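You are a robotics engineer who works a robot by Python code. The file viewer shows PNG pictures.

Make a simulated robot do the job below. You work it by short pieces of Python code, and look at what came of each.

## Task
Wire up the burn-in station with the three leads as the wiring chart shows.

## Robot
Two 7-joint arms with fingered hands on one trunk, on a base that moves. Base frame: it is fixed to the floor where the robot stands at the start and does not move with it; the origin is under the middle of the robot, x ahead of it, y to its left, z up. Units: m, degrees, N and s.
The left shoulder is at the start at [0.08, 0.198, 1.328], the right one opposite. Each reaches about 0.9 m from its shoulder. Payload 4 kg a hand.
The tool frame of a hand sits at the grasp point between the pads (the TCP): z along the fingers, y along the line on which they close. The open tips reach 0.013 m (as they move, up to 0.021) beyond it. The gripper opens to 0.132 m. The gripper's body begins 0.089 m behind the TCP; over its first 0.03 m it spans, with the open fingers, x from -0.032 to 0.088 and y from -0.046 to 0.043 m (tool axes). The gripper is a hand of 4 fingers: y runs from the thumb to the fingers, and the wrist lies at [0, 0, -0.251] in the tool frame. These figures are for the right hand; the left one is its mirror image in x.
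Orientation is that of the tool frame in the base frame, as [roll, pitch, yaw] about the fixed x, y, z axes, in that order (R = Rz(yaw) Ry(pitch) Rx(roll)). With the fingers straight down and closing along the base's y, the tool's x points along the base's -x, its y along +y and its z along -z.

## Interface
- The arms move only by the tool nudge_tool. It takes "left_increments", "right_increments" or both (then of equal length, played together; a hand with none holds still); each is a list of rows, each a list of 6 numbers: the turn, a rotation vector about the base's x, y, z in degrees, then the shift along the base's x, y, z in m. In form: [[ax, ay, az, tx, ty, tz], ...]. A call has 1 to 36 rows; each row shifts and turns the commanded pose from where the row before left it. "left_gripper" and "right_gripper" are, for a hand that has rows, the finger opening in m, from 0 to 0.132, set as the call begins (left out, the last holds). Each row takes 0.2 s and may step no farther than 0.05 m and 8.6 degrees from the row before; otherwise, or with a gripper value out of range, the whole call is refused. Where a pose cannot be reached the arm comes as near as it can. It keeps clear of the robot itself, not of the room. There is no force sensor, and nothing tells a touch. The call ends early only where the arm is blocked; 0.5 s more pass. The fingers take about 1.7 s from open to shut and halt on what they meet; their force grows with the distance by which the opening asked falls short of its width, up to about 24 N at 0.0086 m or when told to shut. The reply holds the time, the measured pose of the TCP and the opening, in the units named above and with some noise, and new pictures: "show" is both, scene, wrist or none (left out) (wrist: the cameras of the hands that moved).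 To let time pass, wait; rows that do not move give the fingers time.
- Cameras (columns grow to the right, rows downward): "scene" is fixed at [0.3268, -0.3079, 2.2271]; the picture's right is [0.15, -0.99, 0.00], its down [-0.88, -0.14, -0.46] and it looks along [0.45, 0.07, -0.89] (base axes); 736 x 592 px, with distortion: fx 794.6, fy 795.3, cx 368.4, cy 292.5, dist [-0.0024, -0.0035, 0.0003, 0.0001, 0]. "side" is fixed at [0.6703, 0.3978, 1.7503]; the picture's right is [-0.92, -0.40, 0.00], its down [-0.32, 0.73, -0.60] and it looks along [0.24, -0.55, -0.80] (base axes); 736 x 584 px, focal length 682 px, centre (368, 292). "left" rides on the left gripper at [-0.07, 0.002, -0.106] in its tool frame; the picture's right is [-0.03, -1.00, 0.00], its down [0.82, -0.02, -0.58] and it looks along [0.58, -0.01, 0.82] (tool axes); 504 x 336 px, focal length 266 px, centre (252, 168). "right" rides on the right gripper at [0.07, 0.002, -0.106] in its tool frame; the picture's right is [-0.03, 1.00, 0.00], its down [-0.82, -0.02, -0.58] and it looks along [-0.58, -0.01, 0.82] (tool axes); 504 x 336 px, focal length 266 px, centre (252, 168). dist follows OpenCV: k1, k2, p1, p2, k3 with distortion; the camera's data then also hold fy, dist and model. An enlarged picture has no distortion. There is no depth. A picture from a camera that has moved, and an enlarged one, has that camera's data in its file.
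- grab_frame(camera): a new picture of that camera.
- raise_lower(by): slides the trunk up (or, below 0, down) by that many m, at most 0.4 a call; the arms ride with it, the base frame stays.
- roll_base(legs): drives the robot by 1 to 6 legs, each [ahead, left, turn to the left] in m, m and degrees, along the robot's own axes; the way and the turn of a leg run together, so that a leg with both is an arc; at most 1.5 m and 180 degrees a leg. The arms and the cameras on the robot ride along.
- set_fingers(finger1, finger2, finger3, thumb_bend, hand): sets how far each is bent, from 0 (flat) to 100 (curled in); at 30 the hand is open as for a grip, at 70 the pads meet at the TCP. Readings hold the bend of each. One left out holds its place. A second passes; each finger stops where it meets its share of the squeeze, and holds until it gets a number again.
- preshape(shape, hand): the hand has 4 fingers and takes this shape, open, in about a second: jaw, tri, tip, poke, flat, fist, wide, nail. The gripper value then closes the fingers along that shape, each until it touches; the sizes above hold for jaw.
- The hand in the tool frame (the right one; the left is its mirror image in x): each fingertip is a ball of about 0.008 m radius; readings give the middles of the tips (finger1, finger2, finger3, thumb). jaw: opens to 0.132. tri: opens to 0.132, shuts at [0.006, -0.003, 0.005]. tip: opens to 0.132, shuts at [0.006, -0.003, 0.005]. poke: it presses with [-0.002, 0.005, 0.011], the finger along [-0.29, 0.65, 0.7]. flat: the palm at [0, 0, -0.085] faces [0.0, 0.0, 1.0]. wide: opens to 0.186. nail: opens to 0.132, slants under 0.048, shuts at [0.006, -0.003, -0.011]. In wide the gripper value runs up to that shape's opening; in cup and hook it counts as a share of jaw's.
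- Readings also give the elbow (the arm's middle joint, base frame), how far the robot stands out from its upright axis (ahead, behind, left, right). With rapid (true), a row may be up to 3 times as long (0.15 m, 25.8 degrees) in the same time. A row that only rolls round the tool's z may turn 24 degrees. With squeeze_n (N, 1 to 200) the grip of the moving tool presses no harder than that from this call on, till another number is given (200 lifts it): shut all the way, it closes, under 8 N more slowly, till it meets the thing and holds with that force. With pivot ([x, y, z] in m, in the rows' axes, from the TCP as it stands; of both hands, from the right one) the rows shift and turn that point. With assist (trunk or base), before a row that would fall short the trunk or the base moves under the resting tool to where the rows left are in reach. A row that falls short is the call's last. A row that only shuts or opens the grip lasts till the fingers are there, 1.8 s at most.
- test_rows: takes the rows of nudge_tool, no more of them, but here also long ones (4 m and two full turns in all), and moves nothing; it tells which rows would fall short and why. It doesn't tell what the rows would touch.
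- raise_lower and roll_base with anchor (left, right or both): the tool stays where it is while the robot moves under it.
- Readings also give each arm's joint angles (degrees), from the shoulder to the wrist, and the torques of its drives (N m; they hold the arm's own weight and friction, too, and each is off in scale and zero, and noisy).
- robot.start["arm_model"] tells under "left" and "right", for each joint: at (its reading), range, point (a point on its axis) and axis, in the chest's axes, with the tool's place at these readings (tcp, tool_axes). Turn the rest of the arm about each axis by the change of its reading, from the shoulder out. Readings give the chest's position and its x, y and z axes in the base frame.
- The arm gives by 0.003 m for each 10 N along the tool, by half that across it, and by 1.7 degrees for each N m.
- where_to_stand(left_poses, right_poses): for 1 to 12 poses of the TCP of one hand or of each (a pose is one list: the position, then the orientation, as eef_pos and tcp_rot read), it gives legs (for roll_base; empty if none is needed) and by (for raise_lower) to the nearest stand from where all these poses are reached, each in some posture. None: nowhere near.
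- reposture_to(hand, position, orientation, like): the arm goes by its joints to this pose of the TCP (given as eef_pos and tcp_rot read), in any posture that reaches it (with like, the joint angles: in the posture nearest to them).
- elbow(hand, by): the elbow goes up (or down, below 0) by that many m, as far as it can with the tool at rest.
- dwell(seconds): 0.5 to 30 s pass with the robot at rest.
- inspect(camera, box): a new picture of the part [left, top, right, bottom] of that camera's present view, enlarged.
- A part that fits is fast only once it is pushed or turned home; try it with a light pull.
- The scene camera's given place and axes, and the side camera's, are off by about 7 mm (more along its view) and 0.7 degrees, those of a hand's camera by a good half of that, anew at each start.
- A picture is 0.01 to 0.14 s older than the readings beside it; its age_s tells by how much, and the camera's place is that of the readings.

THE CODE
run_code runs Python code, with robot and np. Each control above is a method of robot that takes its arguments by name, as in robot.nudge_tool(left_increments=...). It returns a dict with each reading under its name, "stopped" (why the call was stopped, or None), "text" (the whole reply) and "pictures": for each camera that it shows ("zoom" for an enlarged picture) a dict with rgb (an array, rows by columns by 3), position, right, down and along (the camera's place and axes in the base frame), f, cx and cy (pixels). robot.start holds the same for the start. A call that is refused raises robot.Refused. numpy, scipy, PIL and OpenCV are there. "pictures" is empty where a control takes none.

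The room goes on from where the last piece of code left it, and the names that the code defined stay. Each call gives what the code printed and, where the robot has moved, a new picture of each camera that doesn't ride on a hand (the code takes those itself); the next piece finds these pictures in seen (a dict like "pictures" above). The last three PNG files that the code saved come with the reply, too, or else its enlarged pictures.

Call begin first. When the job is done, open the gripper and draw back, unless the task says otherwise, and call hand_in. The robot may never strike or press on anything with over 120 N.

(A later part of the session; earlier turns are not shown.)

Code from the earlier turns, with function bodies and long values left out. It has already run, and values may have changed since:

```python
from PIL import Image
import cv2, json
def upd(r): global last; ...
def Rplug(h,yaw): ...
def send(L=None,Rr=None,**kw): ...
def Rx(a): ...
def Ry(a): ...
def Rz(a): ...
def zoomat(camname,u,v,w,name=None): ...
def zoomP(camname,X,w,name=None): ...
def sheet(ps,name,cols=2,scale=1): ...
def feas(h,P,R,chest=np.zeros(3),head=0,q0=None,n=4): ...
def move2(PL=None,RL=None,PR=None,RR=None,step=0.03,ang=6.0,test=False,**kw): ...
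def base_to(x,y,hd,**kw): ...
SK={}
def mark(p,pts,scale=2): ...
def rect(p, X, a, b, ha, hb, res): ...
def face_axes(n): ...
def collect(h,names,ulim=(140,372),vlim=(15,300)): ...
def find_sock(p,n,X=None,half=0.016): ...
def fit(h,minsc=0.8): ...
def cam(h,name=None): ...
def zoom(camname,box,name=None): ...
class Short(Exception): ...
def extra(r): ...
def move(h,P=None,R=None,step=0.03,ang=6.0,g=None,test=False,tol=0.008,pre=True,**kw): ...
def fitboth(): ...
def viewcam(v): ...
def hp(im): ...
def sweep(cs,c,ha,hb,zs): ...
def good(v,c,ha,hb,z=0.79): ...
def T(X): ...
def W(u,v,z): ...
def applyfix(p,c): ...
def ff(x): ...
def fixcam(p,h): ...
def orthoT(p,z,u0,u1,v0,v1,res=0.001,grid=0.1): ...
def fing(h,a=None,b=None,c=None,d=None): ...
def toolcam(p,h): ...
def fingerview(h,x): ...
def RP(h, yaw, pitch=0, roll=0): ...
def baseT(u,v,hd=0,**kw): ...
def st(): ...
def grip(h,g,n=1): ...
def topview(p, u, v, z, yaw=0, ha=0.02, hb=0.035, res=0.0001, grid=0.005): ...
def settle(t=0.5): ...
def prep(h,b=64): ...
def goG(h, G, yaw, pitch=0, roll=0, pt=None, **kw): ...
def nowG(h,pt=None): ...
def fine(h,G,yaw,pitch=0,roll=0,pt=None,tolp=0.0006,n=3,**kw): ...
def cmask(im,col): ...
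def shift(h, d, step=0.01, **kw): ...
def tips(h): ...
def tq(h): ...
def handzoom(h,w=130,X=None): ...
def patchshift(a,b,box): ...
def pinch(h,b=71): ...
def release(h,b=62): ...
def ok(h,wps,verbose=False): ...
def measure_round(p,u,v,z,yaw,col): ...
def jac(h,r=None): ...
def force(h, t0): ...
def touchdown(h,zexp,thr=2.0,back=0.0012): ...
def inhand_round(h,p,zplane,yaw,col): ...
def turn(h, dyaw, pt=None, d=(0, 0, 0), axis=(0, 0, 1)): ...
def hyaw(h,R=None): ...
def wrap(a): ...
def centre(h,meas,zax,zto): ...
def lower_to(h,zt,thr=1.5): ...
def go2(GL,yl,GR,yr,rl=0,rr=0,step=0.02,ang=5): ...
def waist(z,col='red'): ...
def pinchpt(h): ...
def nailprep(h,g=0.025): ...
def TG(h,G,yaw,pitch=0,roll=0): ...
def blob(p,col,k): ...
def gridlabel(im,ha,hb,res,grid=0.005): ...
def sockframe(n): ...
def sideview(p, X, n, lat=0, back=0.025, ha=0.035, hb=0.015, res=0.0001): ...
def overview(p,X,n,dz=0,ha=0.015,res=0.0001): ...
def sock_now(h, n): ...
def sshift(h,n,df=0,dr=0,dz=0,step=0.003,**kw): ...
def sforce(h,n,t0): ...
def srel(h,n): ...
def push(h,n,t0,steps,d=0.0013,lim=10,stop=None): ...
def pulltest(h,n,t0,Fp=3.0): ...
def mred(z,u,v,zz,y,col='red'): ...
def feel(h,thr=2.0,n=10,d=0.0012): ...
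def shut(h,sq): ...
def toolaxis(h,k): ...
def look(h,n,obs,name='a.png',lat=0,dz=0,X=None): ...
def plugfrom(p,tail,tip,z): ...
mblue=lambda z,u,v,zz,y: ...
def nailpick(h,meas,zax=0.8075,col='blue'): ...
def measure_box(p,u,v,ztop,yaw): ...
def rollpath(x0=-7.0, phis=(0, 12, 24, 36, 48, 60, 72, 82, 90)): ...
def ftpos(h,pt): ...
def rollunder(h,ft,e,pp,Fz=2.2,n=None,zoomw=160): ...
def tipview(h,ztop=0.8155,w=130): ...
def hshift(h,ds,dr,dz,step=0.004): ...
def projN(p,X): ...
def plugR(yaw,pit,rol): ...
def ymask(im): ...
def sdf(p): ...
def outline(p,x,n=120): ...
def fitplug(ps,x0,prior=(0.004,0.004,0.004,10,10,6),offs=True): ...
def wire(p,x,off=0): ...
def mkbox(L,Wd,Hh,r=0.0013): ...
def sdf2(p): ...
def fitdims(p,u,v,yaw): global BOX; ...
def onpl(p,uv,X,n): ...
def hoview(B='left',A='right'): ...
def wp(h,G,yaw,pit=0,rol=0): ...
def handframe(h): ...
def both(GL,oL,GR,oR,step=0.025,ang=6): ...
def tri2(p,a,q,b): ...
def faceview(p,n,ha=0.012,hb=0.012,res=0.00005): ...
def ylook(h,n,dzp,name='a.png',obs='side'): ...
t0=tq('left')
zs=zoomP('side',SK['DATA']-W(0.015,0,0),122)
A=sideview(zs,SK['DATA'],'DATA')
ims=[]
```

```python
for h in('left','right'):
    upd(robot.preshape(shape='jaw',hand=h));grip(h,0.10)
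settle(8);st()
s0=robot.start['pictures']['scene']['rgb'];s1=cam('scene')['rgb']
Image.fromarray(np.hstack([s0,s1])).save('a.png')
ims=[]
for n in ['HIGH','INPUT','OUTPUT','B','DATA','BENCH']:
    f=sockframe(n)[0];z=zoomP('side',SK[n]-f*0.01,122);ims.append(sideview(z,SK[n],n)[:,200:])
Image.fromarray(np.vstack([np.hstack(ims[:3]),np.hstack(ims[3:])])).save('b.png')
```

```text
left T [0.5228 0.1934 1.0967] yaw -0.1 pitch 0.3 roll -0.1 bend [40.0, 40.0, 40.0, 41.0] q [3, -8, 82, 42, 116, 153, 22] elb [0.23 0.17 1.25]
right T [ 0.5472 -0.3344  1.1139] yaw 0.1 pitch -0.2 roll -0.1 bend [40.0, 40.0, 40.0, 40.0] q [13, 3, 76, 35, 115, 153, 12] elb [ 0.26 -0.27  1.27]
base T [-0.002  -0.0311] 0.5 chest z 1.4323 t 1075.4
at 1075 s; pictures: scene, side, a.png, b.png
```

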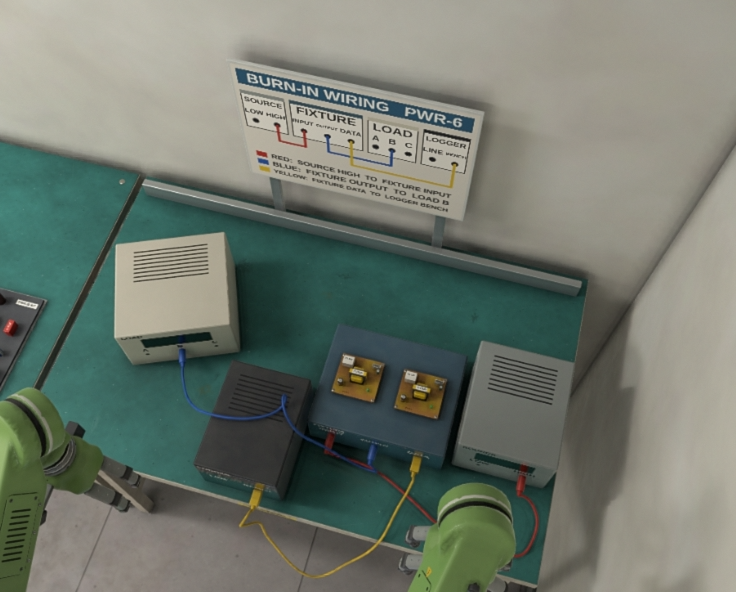

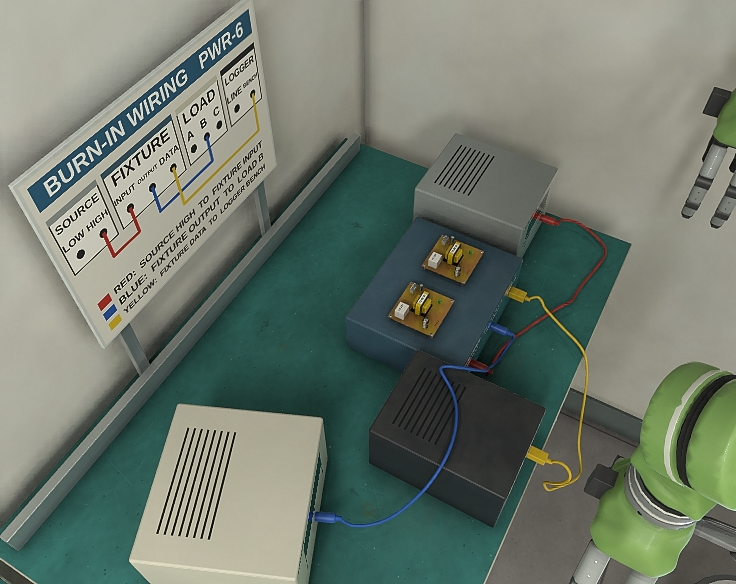

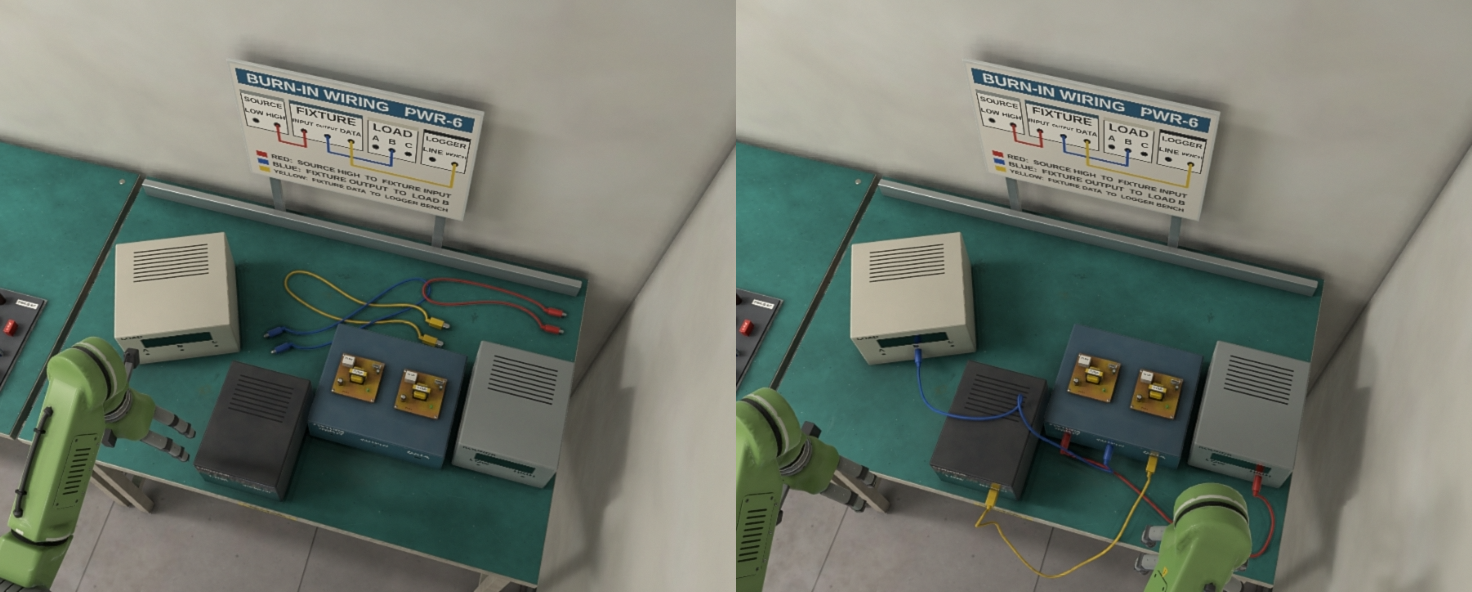

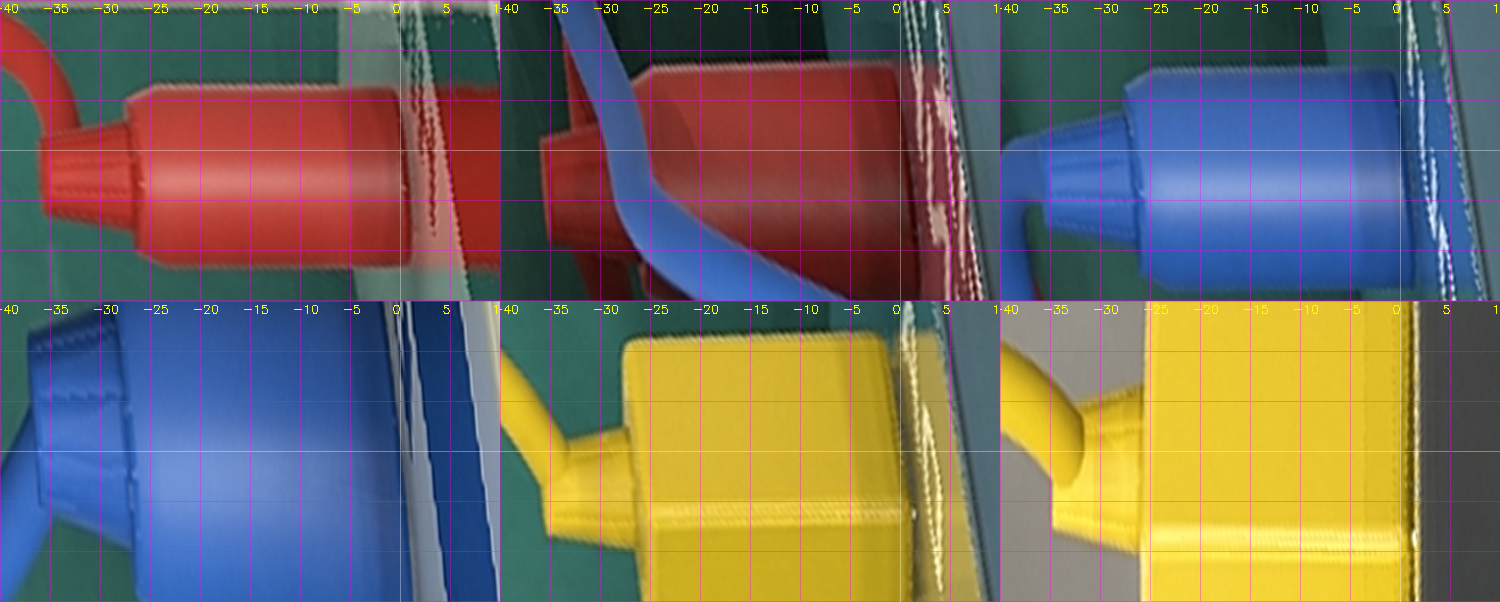

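Request:
hand_in()

```text
Handed in.
```

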